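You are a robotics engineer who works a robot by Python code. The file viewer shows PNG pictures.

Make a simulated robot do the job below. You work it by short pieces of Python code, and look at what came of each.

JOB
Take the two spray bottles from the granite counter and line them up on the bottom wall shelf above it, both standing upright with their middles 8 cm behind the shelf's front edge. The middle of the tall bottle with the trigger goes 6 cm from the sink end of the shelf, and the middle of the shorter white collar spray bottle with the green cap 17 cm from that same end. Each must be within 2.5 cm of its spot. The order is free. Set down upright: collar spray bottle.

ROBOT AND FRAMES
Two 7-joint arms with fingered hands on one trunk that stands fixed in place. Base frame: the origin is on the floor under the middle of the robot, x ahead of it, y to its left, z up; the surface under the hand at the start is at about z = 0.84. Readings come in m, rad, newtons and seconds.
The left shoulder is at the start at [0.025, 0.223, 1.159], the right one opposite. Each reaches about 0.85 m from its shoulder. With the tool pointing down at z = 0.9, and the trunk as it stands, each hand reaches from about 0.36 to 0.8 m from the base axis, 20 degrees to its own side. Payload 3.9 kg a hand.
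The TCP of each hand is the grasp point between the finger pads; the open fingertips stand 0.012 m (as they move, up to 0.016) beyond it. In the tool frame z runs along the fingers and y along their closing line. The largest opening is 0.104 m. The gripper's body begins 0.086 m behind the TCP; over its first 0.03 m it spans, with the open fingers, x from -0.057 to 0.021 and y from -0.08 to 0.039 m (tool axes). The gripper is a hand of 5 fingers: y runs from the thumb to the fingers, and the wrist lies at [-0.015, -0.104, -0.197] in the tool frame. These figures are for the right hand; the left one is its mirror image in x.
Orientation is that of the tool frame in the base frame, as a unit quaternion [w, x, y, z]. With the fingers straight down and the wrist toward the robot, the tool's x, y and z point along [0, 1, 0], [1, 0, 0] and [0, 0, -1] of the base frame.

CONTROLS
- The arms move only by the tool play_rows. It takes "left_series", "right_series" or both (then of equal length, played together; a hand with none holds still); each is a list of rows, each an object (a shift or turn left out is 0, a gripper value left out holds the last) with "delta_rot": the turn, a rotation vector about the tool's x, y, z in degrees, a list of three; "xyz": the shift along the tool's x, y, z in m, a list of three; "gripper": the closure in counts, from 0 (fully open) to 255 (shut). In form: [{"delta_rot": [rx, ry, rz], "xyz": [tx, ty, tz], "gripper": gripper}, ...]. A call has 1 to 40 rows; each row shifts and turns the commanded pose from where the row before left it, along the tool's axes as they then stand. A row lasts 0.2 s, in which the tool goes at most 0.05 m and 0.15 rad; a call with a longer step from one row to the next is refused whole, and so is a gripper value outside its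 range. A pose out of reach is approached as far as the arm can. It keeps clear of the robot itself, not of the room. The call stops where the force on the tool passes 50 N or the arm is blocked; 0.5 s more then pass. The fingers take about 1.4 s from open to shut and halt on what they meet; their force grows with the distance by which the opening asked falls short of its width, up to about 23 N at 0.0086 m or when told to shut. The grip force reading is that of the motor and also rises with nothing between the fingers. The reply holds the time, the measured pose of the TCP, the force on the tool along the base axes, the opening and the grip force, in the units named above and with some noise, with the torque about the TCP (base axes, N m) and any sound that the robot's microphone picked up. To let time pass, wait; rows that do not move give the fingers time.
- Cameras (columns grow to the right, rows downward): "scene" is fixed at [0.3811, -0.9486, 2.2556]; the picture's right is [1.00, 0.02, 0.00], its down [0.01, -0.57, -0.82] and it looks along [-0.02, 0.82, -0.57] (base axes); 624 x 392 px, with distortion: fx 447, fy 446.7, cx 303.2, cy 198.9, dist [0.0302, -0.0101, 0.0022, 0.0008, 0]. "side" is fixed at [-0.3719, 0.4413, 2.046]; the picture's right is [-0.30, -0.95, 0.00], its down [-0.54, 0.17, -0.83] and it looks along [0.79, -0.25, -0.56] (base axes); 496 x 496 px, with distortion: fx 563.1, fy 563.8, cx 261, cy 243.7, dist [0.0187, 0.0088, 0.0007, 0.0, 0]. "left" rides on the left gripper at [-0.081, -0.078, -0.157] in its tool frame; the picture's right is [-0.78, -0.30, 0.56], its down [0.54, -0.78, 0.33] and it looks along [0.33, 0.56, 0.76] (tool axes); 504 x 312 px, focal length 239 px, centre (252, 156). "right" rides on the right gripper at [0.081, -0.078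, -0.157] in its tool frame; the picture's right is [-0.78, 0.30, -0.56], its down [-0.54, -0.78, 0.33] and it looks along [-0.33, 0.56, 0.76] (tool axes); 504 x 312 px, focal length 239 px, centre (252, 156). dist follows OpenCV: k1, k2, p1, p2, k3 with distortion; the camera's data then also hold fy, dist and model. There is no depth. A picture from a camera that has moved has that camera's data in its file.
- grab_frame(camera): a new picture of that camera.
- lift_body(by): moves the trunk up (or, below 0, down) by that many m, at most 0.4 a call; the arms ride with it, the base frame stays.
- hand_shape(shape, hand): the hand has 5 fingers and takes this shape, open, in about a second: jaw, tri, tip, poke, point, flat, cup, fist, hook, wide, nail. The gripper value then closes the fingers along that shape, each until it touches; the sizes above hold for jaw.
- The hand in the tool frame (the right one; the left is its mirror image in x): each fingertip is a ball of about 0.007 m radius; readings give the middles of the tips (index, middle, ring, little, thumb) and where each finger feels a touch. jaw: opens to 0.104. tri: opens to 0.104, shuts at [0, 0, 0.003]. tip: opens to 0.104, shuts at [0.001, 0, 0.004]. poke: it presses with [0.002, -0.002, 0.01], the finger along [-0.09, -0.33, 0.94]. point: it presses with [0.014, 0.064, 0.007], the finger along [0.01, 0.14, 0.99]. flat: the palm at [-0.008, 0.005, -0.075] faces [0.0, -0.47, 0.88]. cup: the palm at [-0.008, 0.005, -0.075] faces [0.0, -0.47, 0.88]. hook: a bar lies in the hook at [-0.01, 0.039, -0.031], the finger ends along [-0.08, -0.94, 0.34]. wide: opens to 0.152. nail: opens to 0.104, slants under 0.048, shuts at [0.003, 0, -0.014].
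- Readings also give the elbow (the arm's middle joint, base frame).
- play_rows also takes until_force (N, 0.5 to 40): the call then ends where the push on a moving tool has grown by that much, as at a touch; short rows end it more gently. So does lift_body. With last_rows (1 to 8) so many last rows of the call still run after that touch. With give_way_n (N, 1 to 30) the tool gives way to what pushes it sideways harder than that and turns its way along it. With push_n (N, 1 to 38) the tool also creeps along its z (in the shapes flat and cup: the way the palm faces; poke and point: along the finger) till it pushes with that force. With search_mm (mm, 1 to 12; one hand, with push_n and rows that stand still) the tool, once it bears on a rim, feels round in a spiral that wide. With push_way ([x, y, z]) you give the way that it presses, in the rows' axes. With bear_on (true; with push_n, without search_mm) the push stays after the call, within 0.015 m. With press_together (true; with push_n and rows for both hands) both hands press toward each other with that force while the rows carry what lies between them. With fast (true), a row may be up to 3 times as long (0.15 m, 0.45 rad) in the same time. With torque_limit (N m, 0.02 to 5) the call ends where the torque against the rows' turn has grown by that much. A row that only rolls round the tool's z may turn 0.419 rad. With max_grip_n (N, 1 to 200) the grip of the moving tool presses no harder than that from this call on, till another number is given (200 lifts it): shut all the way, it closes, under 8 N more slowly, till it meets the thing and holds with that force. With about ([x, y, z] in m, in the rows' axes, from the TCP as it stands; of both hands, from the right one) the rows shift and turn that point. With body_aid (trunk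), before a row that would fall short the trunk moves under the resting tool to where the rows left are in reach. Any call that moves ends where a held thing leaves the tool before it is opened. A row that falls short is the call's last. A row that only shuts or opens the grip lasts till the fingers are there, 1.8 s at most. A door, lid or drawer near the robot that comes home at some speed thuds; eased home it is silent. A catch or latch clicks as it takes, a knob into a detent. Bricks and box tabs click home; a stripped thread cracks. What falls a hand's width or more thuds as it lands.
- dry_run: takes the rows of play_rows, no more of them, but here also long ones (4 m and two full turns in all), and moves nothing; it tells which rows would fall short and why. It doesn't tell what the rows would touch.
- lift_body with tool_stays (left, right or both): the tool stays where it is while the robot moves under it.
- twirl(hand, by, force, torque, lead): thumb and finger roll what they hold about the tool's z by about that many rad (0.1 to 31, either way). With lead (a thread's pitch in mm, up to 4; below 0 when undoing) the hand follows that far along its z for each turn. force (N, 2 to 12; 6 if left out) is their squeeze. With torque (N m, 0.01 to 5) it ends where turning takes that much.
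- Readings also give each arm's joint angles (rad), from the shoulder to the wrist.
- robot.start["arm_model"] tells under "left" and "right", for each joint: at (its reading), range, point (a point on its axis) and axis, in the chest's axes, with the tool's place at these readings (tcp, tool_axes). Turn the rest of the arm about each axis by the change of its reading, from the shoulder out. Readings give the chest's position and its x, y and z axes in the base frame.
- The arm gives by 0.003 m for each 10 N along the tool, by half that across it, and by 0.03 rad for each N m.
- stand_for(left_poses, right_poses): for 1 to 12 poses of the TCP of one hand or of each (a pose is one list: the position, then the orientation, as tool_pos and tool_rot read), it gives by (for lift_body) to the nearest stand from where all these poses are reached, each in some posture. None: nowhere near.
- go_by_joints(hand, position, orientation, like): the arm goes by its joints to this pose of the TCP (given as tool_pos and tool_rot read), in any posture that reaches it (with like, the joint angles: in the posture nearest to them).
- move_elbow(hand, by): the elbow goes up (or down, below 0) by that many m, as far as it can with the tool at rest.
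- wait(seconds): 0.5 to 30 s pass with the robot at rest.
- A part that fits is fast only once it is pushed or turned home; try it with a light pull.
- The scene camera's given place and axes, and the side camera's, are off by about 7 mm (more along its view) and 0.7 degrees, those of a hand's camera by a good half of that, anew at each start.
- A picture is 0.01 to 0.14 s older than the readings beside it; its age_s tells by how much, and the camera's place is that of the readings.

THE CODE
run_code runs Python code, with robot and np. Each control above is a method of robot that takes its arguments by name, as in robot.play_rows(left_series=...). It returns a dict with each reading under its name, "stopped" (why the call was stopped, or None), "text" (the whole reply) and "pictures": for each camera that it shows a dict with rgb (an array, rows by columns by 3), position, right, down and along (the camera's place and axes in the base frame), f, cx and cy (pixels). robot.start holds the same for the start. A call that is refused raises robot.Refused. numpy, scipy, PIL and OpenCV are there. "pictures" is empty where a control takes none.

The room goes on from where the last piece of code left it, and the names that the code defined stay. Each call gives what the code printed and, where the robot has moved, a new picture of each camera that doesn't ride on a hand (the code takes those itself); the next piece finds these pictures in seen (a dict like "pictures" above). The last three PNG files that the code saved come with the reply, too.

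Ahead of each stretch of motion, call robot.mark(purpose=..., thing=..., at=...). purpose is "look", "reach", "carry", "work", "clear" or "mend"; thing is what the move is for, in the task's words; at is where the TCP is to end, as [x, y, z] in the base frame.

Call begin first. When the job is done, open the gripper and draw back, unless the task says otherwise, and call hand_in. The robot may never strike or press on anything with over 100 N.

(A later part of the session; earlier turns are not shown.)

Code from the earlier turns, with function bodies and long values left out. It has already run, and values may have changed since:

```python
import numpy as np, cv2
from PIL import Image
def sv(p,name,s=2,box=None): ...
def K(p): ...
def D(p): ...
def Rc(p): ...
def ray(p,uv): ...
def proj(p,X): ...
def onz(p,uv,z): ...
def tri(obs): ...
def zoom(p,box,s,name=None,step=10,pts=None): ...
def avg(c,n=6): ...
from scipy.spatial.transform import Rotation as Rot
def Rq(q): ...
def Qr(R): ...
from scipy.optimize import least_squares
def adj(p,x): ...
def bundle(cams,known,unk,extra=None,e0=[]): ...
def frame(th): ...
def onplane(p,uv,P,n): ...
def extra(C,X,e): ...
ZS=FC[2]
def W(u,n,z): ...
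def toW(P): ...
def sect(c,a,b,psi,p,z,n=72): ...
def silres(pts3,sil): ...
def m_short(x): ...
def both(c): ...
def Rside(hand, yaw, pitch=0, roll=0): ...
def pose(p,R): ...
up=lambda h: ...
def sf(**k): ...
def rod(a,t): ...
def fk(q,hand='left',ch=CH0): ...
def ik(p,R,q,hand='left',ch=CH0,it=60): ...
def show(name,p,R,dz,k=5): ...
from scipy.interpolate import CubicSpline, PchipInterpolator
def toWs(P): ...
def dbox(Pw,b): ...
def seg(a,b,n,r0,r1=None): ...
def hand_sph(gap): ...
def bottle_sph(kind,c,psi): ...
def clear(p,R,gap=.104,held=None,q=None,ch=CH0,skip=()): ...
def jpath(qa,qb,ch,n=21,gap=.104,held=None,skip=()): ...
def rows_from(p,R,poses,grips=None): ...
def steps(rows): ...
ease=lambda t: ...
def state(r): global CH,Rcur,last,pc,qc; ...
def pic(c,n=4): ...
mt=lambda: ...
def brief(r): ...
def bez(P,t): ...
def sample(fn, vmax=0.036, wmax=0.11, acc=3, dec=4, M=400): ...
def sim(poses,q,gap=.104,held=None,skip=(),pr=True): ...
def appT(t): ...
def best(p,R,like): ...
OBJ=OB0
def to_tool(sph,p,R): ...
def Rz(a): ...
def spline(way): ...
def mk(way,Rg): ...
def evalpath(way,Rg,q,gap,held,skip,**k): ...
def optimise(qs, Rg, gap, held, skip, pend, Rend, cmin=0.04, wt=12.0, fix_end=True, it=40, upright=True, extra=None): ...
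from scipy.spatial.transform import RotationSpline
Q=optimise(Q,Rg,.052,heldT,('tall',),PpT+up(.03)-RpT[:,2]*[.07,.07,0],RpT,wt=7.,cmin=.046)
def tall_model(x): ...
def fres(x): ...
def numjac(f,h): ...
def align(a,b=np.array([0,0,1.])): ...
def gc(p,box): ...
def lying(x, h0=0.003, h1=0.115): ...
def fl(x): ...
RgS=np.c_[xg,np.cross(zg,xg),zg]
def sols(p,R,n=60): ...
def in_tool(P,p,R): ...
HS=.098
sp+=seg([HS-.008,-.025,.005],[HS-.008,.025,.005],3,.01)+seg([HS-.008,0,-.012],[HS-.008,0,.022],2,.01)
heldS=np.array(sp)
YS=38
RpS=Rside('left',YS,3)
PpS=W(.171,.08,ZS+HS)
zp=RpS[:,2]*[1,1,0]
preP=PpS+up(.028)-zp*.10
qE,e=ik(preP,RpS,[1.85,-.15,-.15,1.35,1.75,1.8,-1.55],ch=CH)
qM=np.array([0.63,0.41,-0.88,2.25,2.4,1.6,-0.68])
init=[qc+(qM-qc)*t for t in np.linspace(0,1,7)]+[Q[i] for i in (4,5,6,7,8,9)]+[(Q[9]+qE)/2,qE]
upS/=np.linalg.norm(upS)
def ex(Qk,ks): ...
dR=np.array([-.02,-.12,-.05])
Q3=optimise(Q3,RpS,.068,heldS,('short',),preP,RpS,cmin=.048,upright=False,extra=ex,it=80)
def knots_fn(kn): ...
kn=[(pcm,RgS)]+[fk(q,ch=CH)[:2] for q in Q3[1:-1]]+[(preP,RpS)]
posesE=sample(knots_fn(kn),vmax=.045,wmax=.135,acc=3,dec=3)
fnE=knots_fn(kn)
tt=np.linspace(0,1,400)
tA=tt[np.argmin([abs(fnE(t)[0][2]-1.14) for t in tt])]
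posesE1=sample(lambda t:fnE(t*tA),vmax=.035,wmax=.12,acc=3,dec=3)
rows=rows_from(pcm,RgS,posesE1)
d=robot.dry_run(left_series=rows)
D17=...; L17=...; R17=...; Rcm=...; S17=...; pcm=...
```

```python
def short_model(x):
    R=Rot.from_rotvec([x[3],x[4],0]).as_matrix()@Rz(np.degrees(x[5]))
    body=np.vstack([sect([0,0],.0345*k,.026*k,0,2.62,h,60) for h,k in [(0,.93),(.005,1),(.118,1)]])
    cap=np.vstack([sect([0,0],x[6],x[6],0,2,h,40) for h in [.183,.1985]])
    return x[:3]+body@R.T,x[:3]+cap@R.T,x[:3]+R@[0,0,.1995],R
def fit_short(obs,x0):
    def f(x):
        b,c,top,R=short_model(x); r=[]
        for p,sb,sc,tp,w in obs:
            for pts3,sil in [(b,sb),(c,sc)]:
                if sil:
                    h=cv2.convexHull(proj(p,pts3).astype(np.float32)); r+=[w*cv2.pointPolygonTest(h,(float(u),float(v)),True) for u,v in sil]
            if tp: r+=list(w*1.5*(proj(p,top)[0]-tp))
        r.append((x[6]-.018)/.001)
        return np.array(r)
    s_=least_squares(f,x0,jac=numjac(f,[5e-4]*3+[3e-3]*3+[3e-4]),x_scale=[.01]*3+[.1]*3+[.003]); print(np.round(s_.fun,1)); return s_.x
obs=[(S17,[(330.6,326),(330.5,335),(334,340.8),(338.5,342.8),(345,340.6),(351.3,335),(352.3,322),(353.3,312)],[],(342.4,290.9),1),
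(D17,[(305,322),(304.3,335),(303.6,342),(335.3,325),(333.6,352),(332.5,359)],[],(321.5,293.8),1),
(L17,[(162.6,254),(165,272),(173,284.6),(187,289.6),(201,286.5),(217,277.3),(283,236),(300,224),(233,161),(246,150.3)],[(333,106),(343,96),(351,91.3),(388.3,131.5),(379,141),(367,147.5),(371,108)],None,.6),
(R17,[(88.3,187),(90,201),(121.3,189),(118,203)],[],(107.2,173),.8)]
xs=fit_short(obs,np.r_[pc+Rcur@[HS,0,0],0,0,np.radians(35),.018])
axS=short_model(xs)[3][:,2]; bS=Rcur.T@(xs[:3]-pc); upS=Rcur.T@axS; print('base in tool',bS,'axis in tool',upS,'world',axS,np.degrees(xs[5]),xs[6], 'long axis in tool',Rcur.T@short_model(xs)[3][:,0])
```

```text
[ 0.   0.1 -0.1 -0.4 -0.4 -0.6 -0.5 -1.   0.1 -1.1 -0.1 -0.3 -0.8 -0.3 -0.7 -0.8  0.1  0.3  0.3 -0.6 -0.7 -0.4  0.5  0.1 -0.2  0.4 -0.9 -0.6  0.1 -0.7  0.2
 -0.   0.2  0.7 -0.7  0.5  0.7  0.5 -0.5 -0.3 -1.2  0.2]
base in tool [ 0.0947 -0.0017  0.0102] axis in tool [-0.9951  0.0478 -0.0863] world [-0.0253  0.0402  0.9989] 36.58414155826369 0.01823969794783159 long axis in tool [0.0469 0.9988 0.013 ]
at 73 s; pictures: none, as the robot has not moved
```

```python
def place_pose(yaw,u,n):
    R=Rside('left',yaw,3); R=align(R@upS).as_matrix()@R; return W(u,n,ZS)-R@bS,R
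Rb=short_model(xs)[3]; sp=[]
for h in [.025,.05,.075,.1,.12]: sp+=seg(xs[:3]+Rb@[-.008,0,h],xs[:3]+Rb@[.008,0,h],2,.027)
sp+=seg(xs[:3]+Rb@[0,0,.15],xs[:3]+Rb@[0,0,.185],3,.026,.019)+seg(xs[:3]+Rb@[-.025,0,.01],xs[:3]+Rb@[.025,0,.01],3,.01)+seg(xs[:3]+Rb@[0,-.017,.01],xs[:3]+Rb@[0,.017,.01],2,.01)
heldS=to_tool(np.array(sp),pc,Rcur)
for yaw in [32,36,40,44]:
    Pp,Rp=place_pose(yaw,.172,.08); zp=Rp[:,2]*[1,1,0]
    for gap in [.065,.082]:
        cs=[c for d in np.arange(0,.12,.015) for c in clear(Pp-zp*d,Rp,gap,skip=('short',))]
        print(yaw,gap,min(c for c in cs if c[1]=='hand-tall'),min(c for c in cs if 'basket' in c[1]),min(c for c in cs if 'shelf' in c[1]),end=' ')
    print(np.round(ik(Pp+up(.02),Rp,Q3[-1],ch=CH)[0],2))
PpS,RpS=place_pose(38,.172,.08); zp=RpS[:,2]*[1,1,0]; preP=PpS+up(.028)-zp*.10
kn=[(pcm,Rcm)]+[fk(q,ch=CH)[:2] for q in Q3[6:-1]]+[(preP,RpS)]
posesF=sample(knots_fn(kn),vmax=.04,wmax=.12,acc=3,dec=3); qe=sim(posesF,qc,.065,heldS,('short',)); nF=len(posesF)
pr_,Rr_=np.array(last['right_tool_pos']),Rq(last['right_tool_rot'])
posesR=[(pr_+dR*ease(min(1,(i+1)/9)),Rr_) for i in range(nF)]
rowsF=rows_from(pcm,Rcm,posesF); rowsR=rows_from(pr_,Rr_,posesR)
print(nF,robot.dry_run(left_series=rowsF,right_series=rowsR)['text'])
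ins=[(preP+(PpS+up(.015)-preP)*t,RpS) for t in (.25,.5,.75,1)]+[(PpS-up(.005),RpS)]+[(PpS-zp*d,RpS) for d in (.04,.08,.12,.16)]
print(robot.dry_run(left_series=rows_from(pcm,Rcm,posesF+ins))['text'])
```

```text
32 0.065 (0.021, 'hand-tall') (0.016, 'hand-basket_mid') (0.043, 'hand-shelf') 32 0.082 (0.017, 'hand-tall') (0.008, 'hand-basket_mid') (0.043, 'hand-shelf') [ 1.88 -0.17 -0.12  0.99  1.86  1.7  -1.36]
36 0.065 (0.024, 'hand-tall') (0.015, 'hand-basket_mid') (0.043, 'hand-shelf') 36 0.082 (0.019, 'hand-tall') (0.007, 'hand-basket_mid') (0.043, 'hand-shelf') [ 1.9  -0.17 -0.14  0.9   1.82  1.72 -1.3 ]
40 0.065 (0.027, 'hand-tall') (0.014, 'hand-basket_mid') (0.043, 'hand-shelf') 40 0.082 (0.022, 'hand-tall') (0.006, 'hand-basket_mid') (0.043, 'hand-shelf') [ 1.94 -0.17 -0.16  0.8   1.78  1.75 -1.23]
44 0.065 (0.03, 'hand-tall') (0.009, 'hand-basket_mid') (0.044, 'hand-shelf') 44 0.082 (0.025, 'hand-tall') (0.006, 'hand-basket_mid') (0.044, 'hand-shelf') [ 1.98 -0.18 -0.17  0.68  1.75  1.78 -1.16]
[ 0.377 -0.145  1.148] [ 0.75  0.52 -1.15  2.11  2.65  1.12 -0.37] 0.000 [0.22 0.37 1.06] [(0.165, 'arm-counter'), (0.206, 'arm-tap')]
[ 0.382 -0.142  1.166] [ 0.78  0.47 -1.14  2.11  2.68  1.21 -0.4 ] 0.000 [0.23 0.36 1.07] [(0.166, 'arm-counter'), (0.222, 'arm-tap')]
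[ 0.388 -0.137  1.195] [ 0.84  0.39 -1.1   2.11  2.71  1.35 -0.46] 0.000 [0.24 0.33 1.07] [(0.172, 'arm-counter'), (0.247, 'arm-tap')]
[ 0.394 -0.132  1.233] [ 0.92  0.31 -1.06  2.09  2.75  1.5  -0.53] 0.000 [0.27 0.31 1.09] [(0.187, 'arm-counter'), (0.23, 'held-rightarm')]
[ 0.395 -0.126  1.273] [ 1.    0.24 -1.02  2.07  2.79  1.62 -0.6 ] 0.000 [0.29 0.28 1.11] [(0.194, 'held-shelf'), (0.208, 'arm-counter')]
[ 0.395 -0.122  1.312] [ 1.09  0.19 -0.97  2.04  2.83  1.7  -0.66] 0.000 [0.3  0.27 1.13] [(0.16, 'held-shelf'), (0.185, 'held-basket_lo')]
[ 0.394 -0.117  1.352] [ 1.18  0.14 -0.91  2.    2.86  1.77 -0.72] 0.000 [0.32 0.25 1.16] [(0.128, 'held-shelf'), (0.153, 'held-basket_lo')]
[ 0.389 -0.113  1.391] [ 1.23  0.08 -0.82  1.97  2.86  1.81 -0.82] 0.000 [0.32 0.23 1.17] [(0.102, 'held-shelf'), (0.126, 'held-basket_lo')]
[ 0.382 -0.109  1.43 ] [ 1.3   0.03 -0.75  1.93  2.86  1.84 -0.9 ] 0.000 [0.33 0.22 1.2 ] [(0.085, 'held-shelf'), (0.105, 'held-basket_lo')]
[ 0.372 -0.105  1.468] [ 1.37 -0.01 -0.68  1.89  2.86  1.87 -0.99] 0.000 [0.33 0.21 1.22] [(0.075, 'held-shelf'), (0.08, 'hand-shelf')]
[ 0.359 -0.101  1.505] [ 1.45 -0.03 -0.63  1.85  2.86  1.89 -1.04] 0.000 [0.34 0.2  1.25] [(0.057, 'hand-shelf'), (0.063, 'held-shelf')]
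[ 0.344 -0.097  1.542] [ 1.53 -0.03 -0.59  1.8   2.86  1.92 -1.09] 0.000 [0.34 0.2  1.28] [(0.049, 'hand-shelf'), (0.059, 'held-shelf')]
[ 0.324 -0.093  1.576] [ 1.63 -0.03 -0.58  1.75  2.84  1.96 -1.12] 0.000 [0.33 0.2  1.31] [(0.048, 'hand-shelf'), (0.054, 'held-shelf')]
[ 0.3   -0.089  1.607] [ 1.72 -0.03 -0.59  1.68  2.79  2.01 -1.15] 0.000 [0.33 0.2  1.34] [(0.048, 'held-shelf'), (0.05, 'hand-shelf')]
[ 0.278 -0.084  1.629] [ 1.73 -0.15 -0.47  1.61  2.52  1.98 -1.33] 0.000 [0.33 0.17 1.34] [(0.043, 'held-shelf'), (0.051, 'hand-basket_mid')]
[ 0.257 -0.079  1.646] [ 1.78 -0.16 -0.47  1.54  2.42  2.01 -1.35] 0.000 [0.32 0.16 1.36] [(0.04, 'held-shelf'), (0.048, 'hand-basket_mid')]
[ 0.238 -0.072  1.658] [ 1.82 -0.19 -0.44  1.46  2.29  2.01 -1.4 ] 0.000 [0.32 0.15 1.37] [(0.039, 'held-shelf'), (0.044, 'held-basket_mid')]
[ 0.221 -0.065  1.666] [ 1.85 -0.2  -0.42  1.39  2.18  2.01 -1.43] 0.000 [0.31 0.15 1.38] [(0.038, 'held-shelf'), (0.04, 'held-basket_hi')]
[ 0.203 -0.055  1.673] [ 1.88 -0.2  -0.41  1.3   2.08  2.01 -1.45] 0.000 [0.31 0.15 1.39] [(0.034, 'held-basket_hi'), (0.034, 'held-shelf')]
[ 0.187 -0.042  1.678] [ 1.91 -0.19 -0.41  1.21  2.01  2.01 -1.46] 0.000 [0.3  0.15 1.4 ] [(0.03, 'held-basket_hi'), (0.031, 'held-shelf')]
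[ 0.175 -0.032  1.681] [ 1.93 -0.18 -0.41  1.15  1.95  2.01 -1.46] 0.000 [0.3  0.16 1.4 ] [(0.029, 'held-shelf'), (0.031, 'held-basket_hi')]
[ 0.167 -0.025  1.682] [ 1.94 -0.17 -0.41  1.1   1.92  2.01 -1.45] 0.000 [0.3  0.16 1.41] [(0.028, 'held-shelf'), (0.033, 'held-basket_hi')]
[ 0.163 -0.021  1.682] [ 1.95 -0.16 -0.41  1.08  1.91  2.01 -1.45] 0.000 [0.3  0.16 1.41] [(0.028, 'held-shelf'), (0.035, 'held-basket_hi')]
23 every row is in reach
left fingertips at the last pose, as now bent (base frame): [[0.42, 0.274, 1.688], [0.417, 0.272, 1.673], [0.413, 0.269, 1.656], [0.401, 0.263, 1.643], [0.464, 0.213, 1.68]]
right fingertips at the last pose, as now bent (base frame): [[0.502, -0.223, 1.443], [0.503, -0.24, 1.442], [0.503, -0.257, 1.446], [0.501, -0.272, 1.465], [0.385, -0.229, 1.445]]
every row is in reach
left fingertips at the last pose, as now bent (base frame): [[0.373, 0.237, 1.66], [0.371, 0.235, 1.645], [0.366, 0.232, 1.628], [0.355, 0.225, 1.615], [0.417, 0.175, 1.652]]
at 73 s; pictures: scene, side
```

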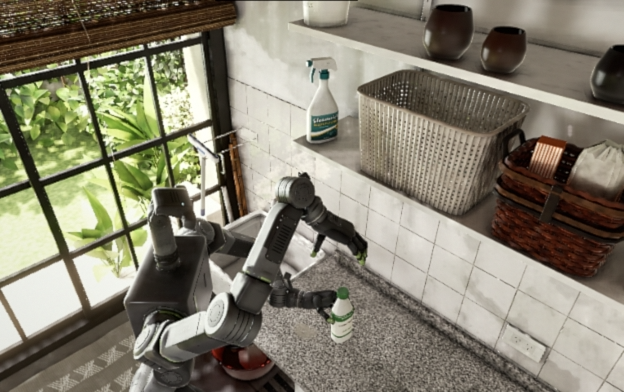

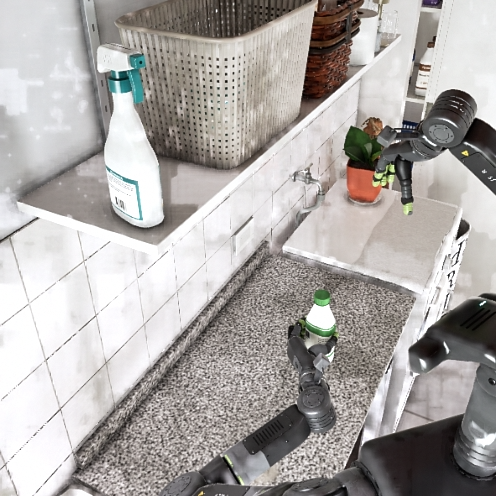

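```python
PpS,RpS=place_pose(36,.169,.08); zp=RpS[:,2]*[1,1,0]; preP=PpS+up(.028)-zp*.10
kn=[(pcm,Rcm)]+[fk(q,ch=CH)[:2] for q in Q3[6:-1]]+[(preP,RpS)]
posesF=sample(knots_fn(kn),vmax=.04,wmax=.12,acc=3,dec=3); nF=len(posesF)
posesR=[(pr_+dR*ease(min(1,(i+1)/9)),Rr_) for i in range(nF)]
rowsF=rows_from(pcm,Rcm,posesF); rowsR=rows_from(pr_,Rr_,posesR)
d=robot.dry_run(left_series=rowsF,right_series=rowsR); print(d['text'])
robot.mark(purpose='carry',thing='collar spray bottle',at=[float(v) for v in PpS])
if d['text'].startswith('every row'):
    r=robot.play_rows(left_series=rowsF,right_series=rowsR); state(r); brief(r); pcm,Rcm=posesF[-1]; print(pcm,toW(pc+Rcur@bS),Rcur@upS)
    L18=pic('left'); S18=pic('scene'); D18=pic('side')
    def short_pts(p,R):
        ax=R@upS; la=R@np.array([0.0469,0.9988,0.013]); x=np.r_[p+R@bS,align(np.array([0,0,1.]),ax).as_rotvec()[:2],np.arctan2(la[1],la[0]),.0182]
        b,c,top,_=short_model(x); return np.vstack([b[60::3],c[40::4],top]),x
    pts,_=short_pts(pc,Rcur)
    zoom(L18,(0,0,504,312),3,'a.png',step=50,pts=proj(L18,pts)); zoom(D18,(80,30,330,280),5,'b.png',step=20,pts=proj(D18,pts)); zoom(S18,(270,40,400,190),7,'c.png',pts=proj(S18,pts))
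```

```text
every row is in reach
left fingertips at the last pose, as now bent (base frame): [[0.417, 0.28, 1.689], [0.415, 0.278, 1.673], [0.41, 0.275, 1.656], [0.398, 0.269, 1.643], [0.459, 0.217, 1.68]]
right fingertips at the last pose, as now bent (base frame): [[0.502, -0.223, 1.443], [0.503, -0.24, 1.442], [0.503, -0.257, 1.446], [0.501, -0.272, 1.465], [0.385, -0.229, 1.445]]
clock: 78.9
left_tool_pos: [0.437, 0.2447, 1.6805]
left_tool_rot: [0.64, -0.212, 0.703, 0.227]
left_ft_force: [0.0, 0.1, -4.7]
left_wrist_torque: [0.01, -0.03, 0.0]
left_finger_gap: 0.0629
left_gripper_force: 22.9
left_fingertips: [[-0.0067, 0.0402, 0.0058], [0.0104, 0.0394, 0.0041], [0.0278, 0.0395, 0.0004], [0.0421, 0.0403, -0.0115], [0.0011, -0.0357, 0.0026]]
left_touch: [[-0.0059, 0.0362, 0.0044], [0.0118, 0.0365, 0.0041], [0.0276, 0.0347, -0.0001], -, [0.0011, -0.0316, 0.0041]]
left_joint angles: [1.936, -0.126, -0.424, 1.161, 1.95, 2.018, -1.491]
left_elbow: [0.3047, 0.1734, 1.4055]
left joints allow a turn about the tool's z of: [1.571, -0.349]
trunk travel left (down, up): [-0.386, 0.005]
chest position: [-0.0279, -0.0007, 1.2715]
stopped None
[0.435  0.2441 1.682 ] [ 0.1548 -0.0158  1.5853] [-0.0067 -0.0049  1.    ]
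at 79 s; pictures: scene, side, a.png, b.png, c.png
```

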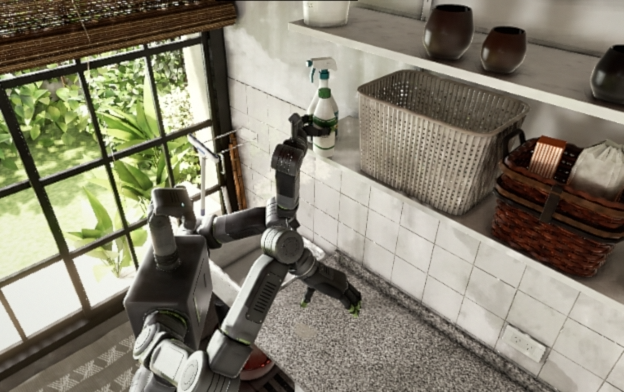

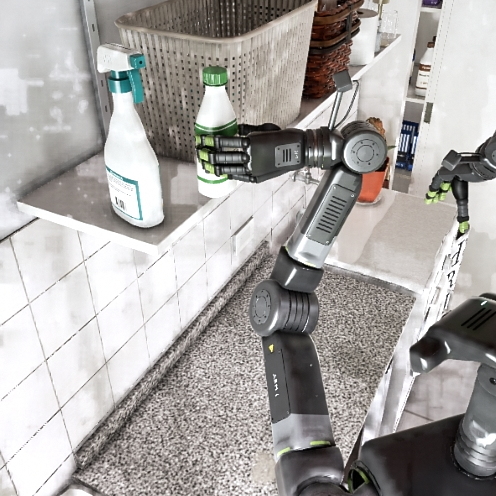

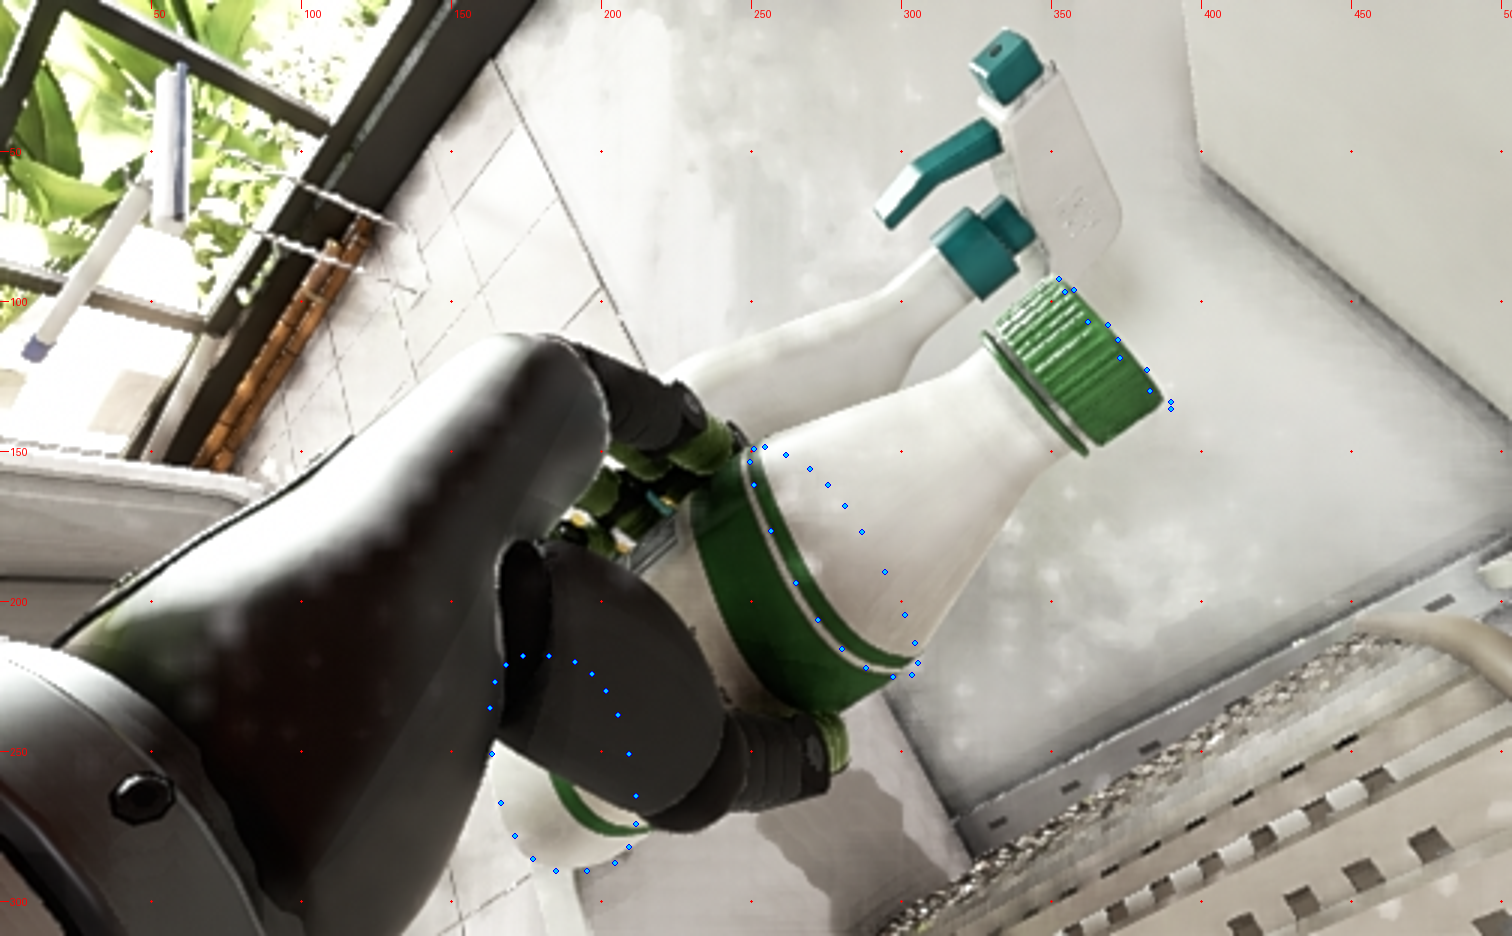

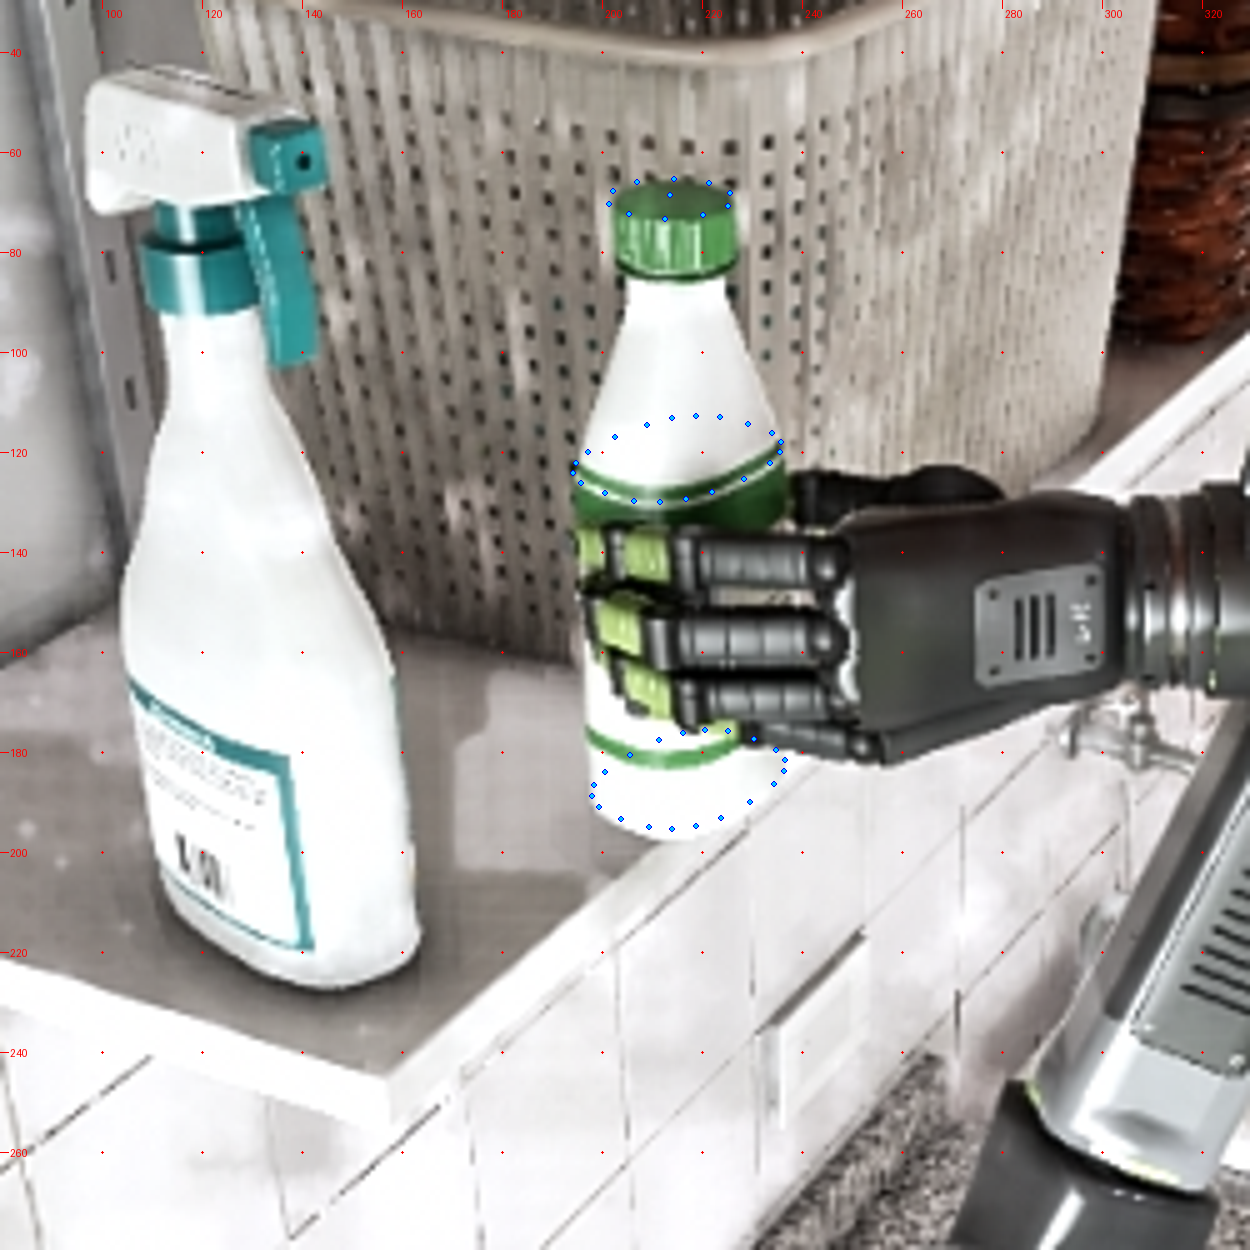

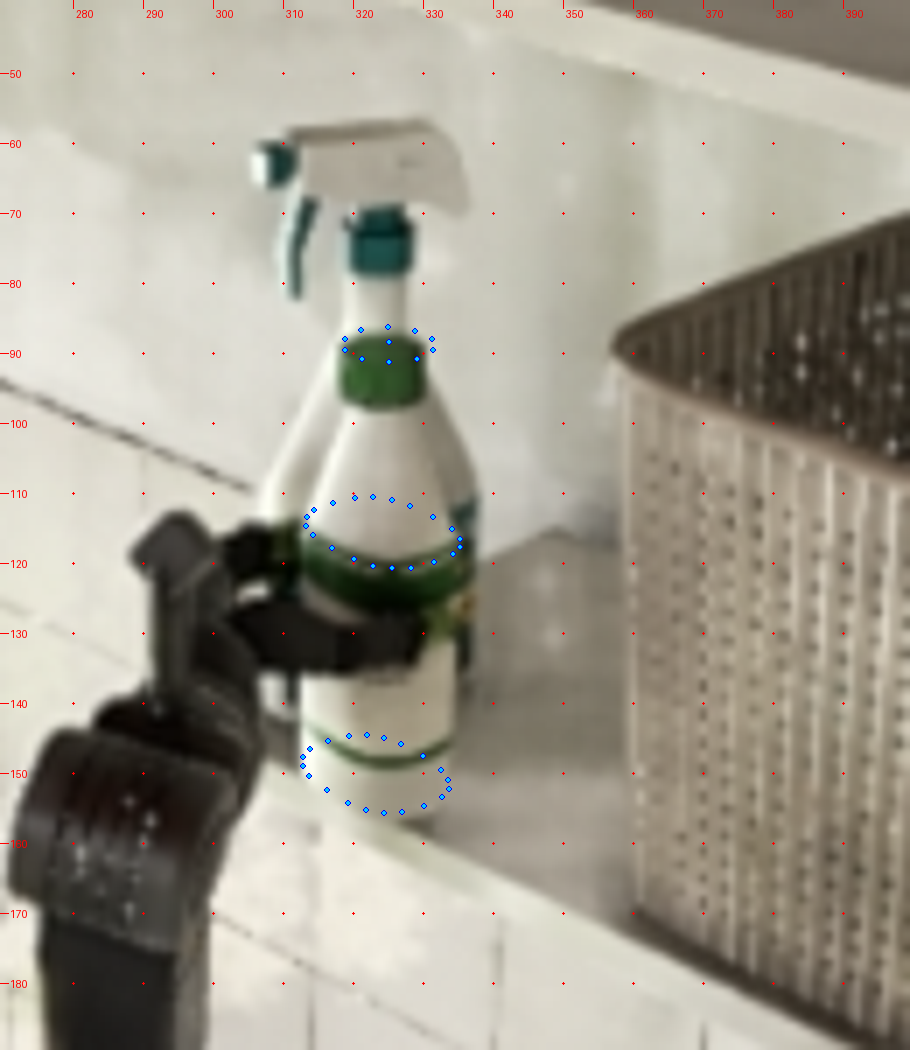

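```python
hov=PpS+up(.009)
fn=lambda t:(bez([pcm,pcm+zp*.05,hov-zp*.005+up(.012),hov],t),RpS)
poses=sample(fn,vmax=.022,acc=2,dec=3); rows=rows_from(pcm,Rcm,poses)
print(min(c for p,R in poses for c in clear(p,R,.065,heldS,skip=('short',)) if 'shelf' not in c[1]))
r=robot.play_rows(left_series=rows); state(r); pcm,Rcm=poses[-1]; b=toW(pc+Rcur@bS); print(r['stopped'],r['left_ft_force'],b,Rcur@upS)
if r['stopped'] is None and abs(b[0]-.169)<.007 and abs(b[1]-.08)<.007 and r['left_ft_force'][2]<-2.5:
    poses=[(pcm-up(h),Rcm) for h in np.r_[.002,np.arange(.004,.0165,.0011)]]
    r=robot.play_rows(left_series=rows_from(pcm,Rcm,poses),until_force=3.5); state(r)
brief(r); print(toW(pc+Rcur@bS),Rcur@upS)
L19=pic('left'); S19=pic('scene'); D19=pic('side'); pts,_=short_pts(pc,Rcur)
zoom(L19,(0,0,504,312),3,'a.png',step=50,pts=proj(L19,pts)); zoom(D19,(80,30,300,260),5,'b.png',step=20,pts=proj(D19,pts)); zoom(S19,(270,40,400,190),7,'c.png',pts=proj(S19,pts))
```

```text
(0.018, 'hand-basket_mid')
None [0.0, -0.9, -5.1] [0.1708 0.0794 1.5689] [-0.0018 -0.0017  1.    ]
clock: 83.0
left_tool_pos: [0.5153, 0.3036, 1.6573]
left_tool_rot: [0.638, -0.212, 0.705, 0.227]
left_ft_force: [0.1, 1.2, -3.6]
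left_wrist_torque: [0.02, -0.01, -0.07]
left_finger_gap: 0.0627
left_gripper_force: 23.2
left_fingertips: [[-0.0053, 0.0394, 0.0058], [0.0104, 0.0394, 0.0041], [0.0278, 0.0395, 0.0004], [0.0421, 0.0403, -0.0115], [-0.001, -0.0361, 0.0027]]
left_touch: [[-0.0063, 0.0361, 0.0032], [0.0114, 0.0347, 0.0032], [0.0276, 0.0336, -0.0006], -, [-0.0013, -0.0306, 0.003]]
left_joint angles: [1.88, -0.01, -0.443, 1.023, 2.11, 1.888, -1.276]
left_elbow: [0.3186, 0.2108, 1.3892]
left joints allow a turn about the tool's z of: [1.745, -3.316]
trunk travel left (down, up): [-0.385, 0.006]
chest position: [-0.0269, -0.0008, 1.2715]
stopped in row 7 (left hand): the force on the tool changed by as much as was asked; the commanded pose now lies on the row's line, as far along as the tool got
stopped stopped in row 7 (left hand): the force on the tool changed by as much as was asked; the commanded pose now lies on the row's line, as far along as the tool got
[0.1683 0.0807 1.5621] [-0.0014 -0.0031  1.    ]
at 83 s; pictures: scene, side, a.png, b.png, c.png
```

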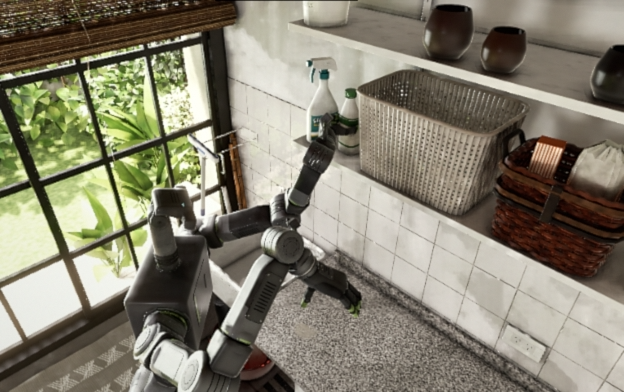

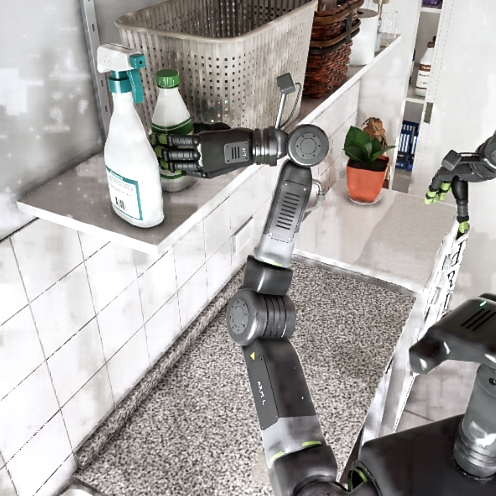

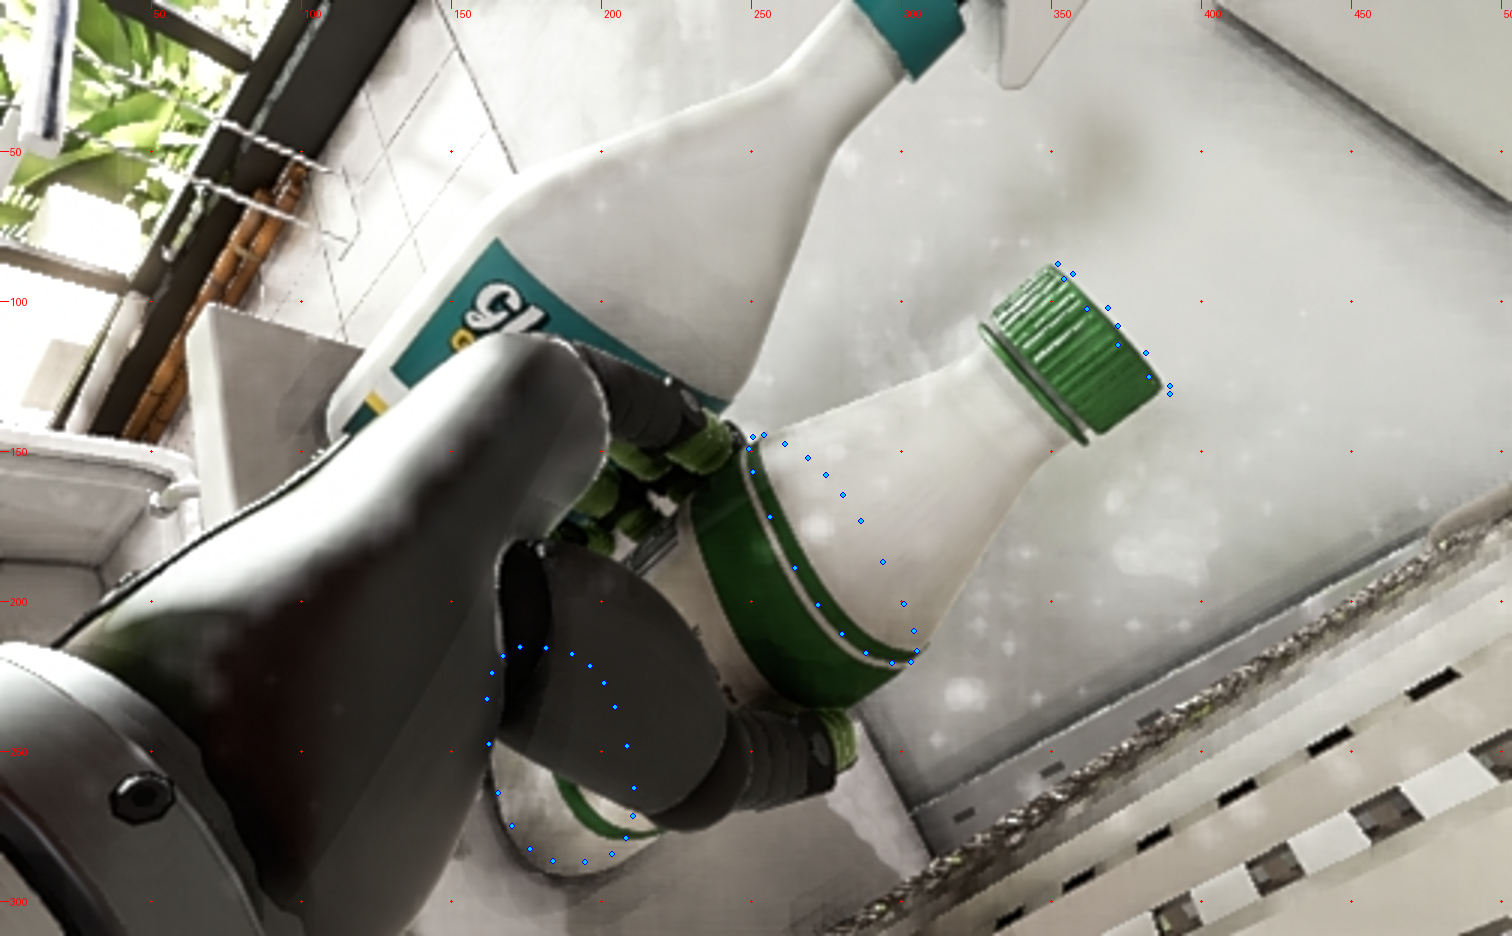

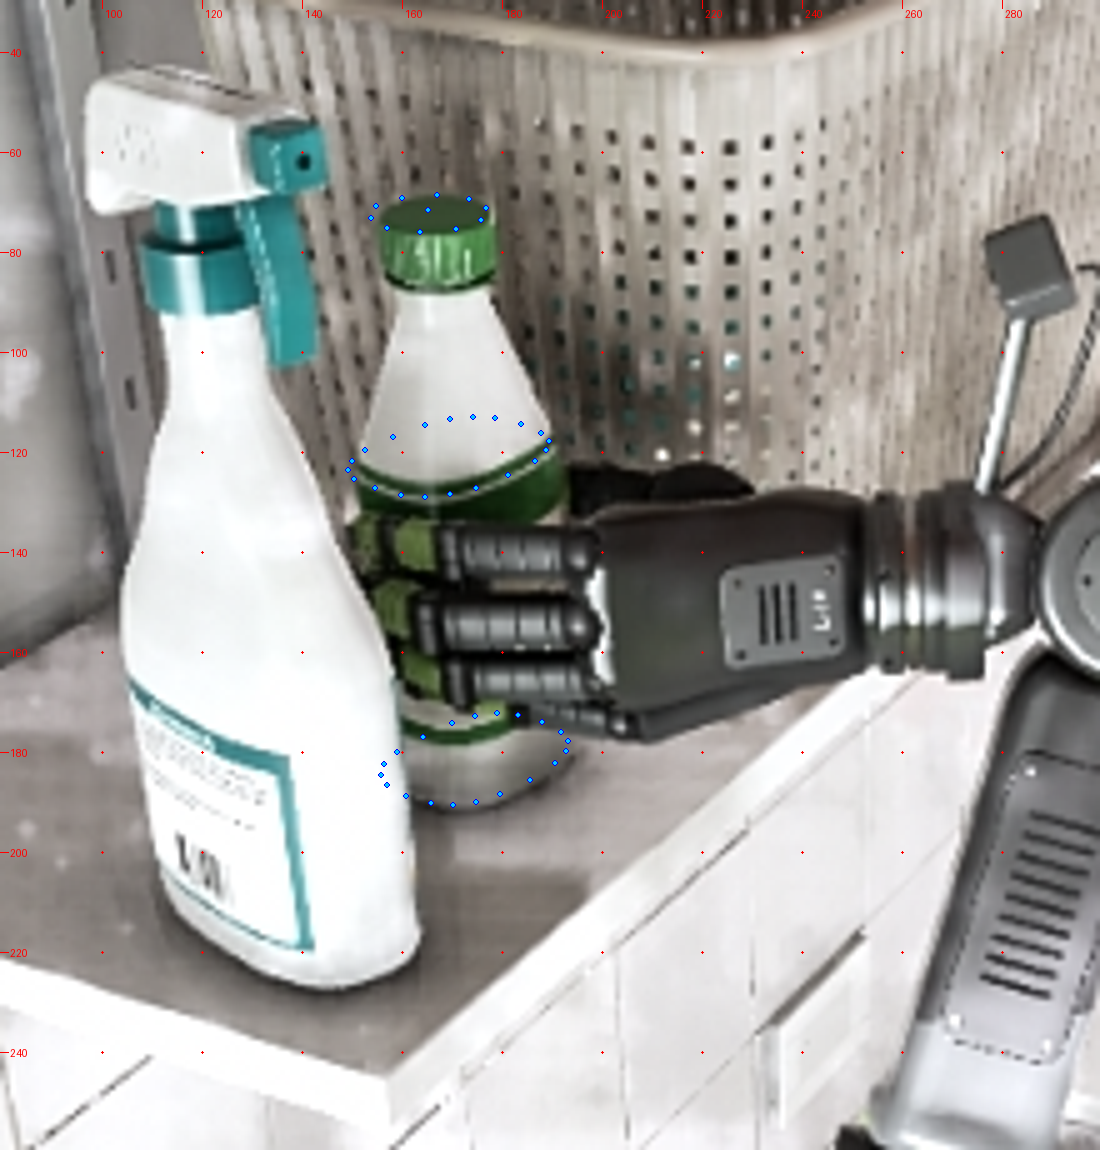

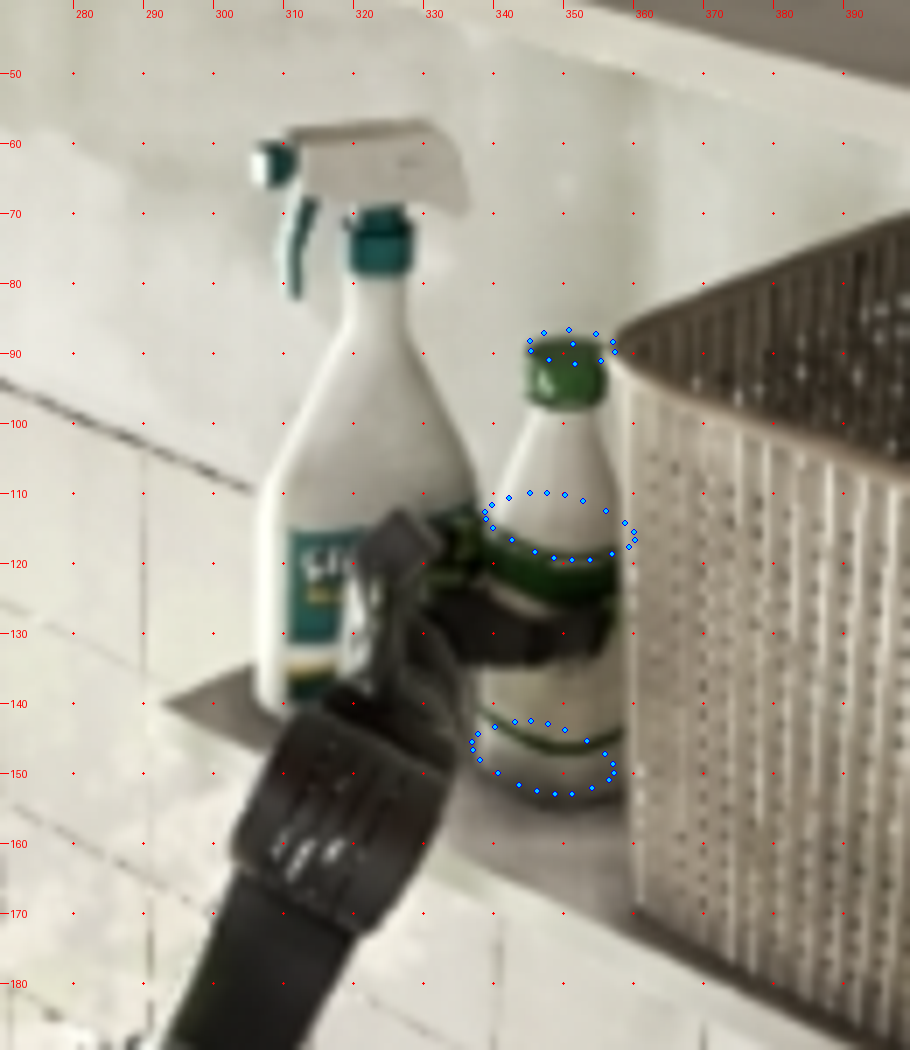

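```python
r=robot.play_rows(left_series=rows_from(pc,Rcur,[(pc-up(.0015),Rcur)])); state(r); print(r['left_ft_force'],toW(pc+Rcur@bS))
if r['left_ft_force'][2]>-2.5:
    robot.mark(purpose='clear',thing='collar spray bottle',at=[float(v) for v in pc-zp*.16])
    r=robot.play_rows(left_series=[{'gripper':48}]); state(r); brief(r)
    L20=pic('left'); D20=pic('side')
    zoom(L20,(0,0,504,312),3,'a.png',step=50); zoom(D20,(80,30,300,260),5,'b.png',step=20)
```

```text
[0.8, -0.6, 0.4] [0.1697 0.0787 1.5608]
clock: 85.8
left_tool_pos: [0.5148, 0.3007, 1.656]
left_tool_rot: [0.639, -0.211, 0.704, 0.227]
left_ft_force: [0.0, 0.4, 0.9]
left_mean force: [0.24, 0.09, -1.14]
left_wrist_torque: [-0.04, 0.01, 0.01]
left_finger_gap: 0.0898
left_gripper_force: 0.1
left_fingertips: [[-0.0064, 0.0531, 0.0048], [0.0109, 0.0488, 0.004], [0.0274, 0.0503, -0.0002], [0.0425, 0.05, -0.0153], [-0.0005, -0.0499, 0.0026]]
left_joint angles: [1.878, -0.012, -0.442, 1.026, 2.108, 1.89, -1.276]
left_elbow: [0.3169, 0.2112, 1.387]
left joints allow a turn about the tool's z of: [1.745, -3.316]
trunk travel left (down, up): [-0.385, 0.006]
chest position: [-0.0287, -0.001, 1.2714]
stopped None
at 86 s; pictures: scene, side, a.png, b.png
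```

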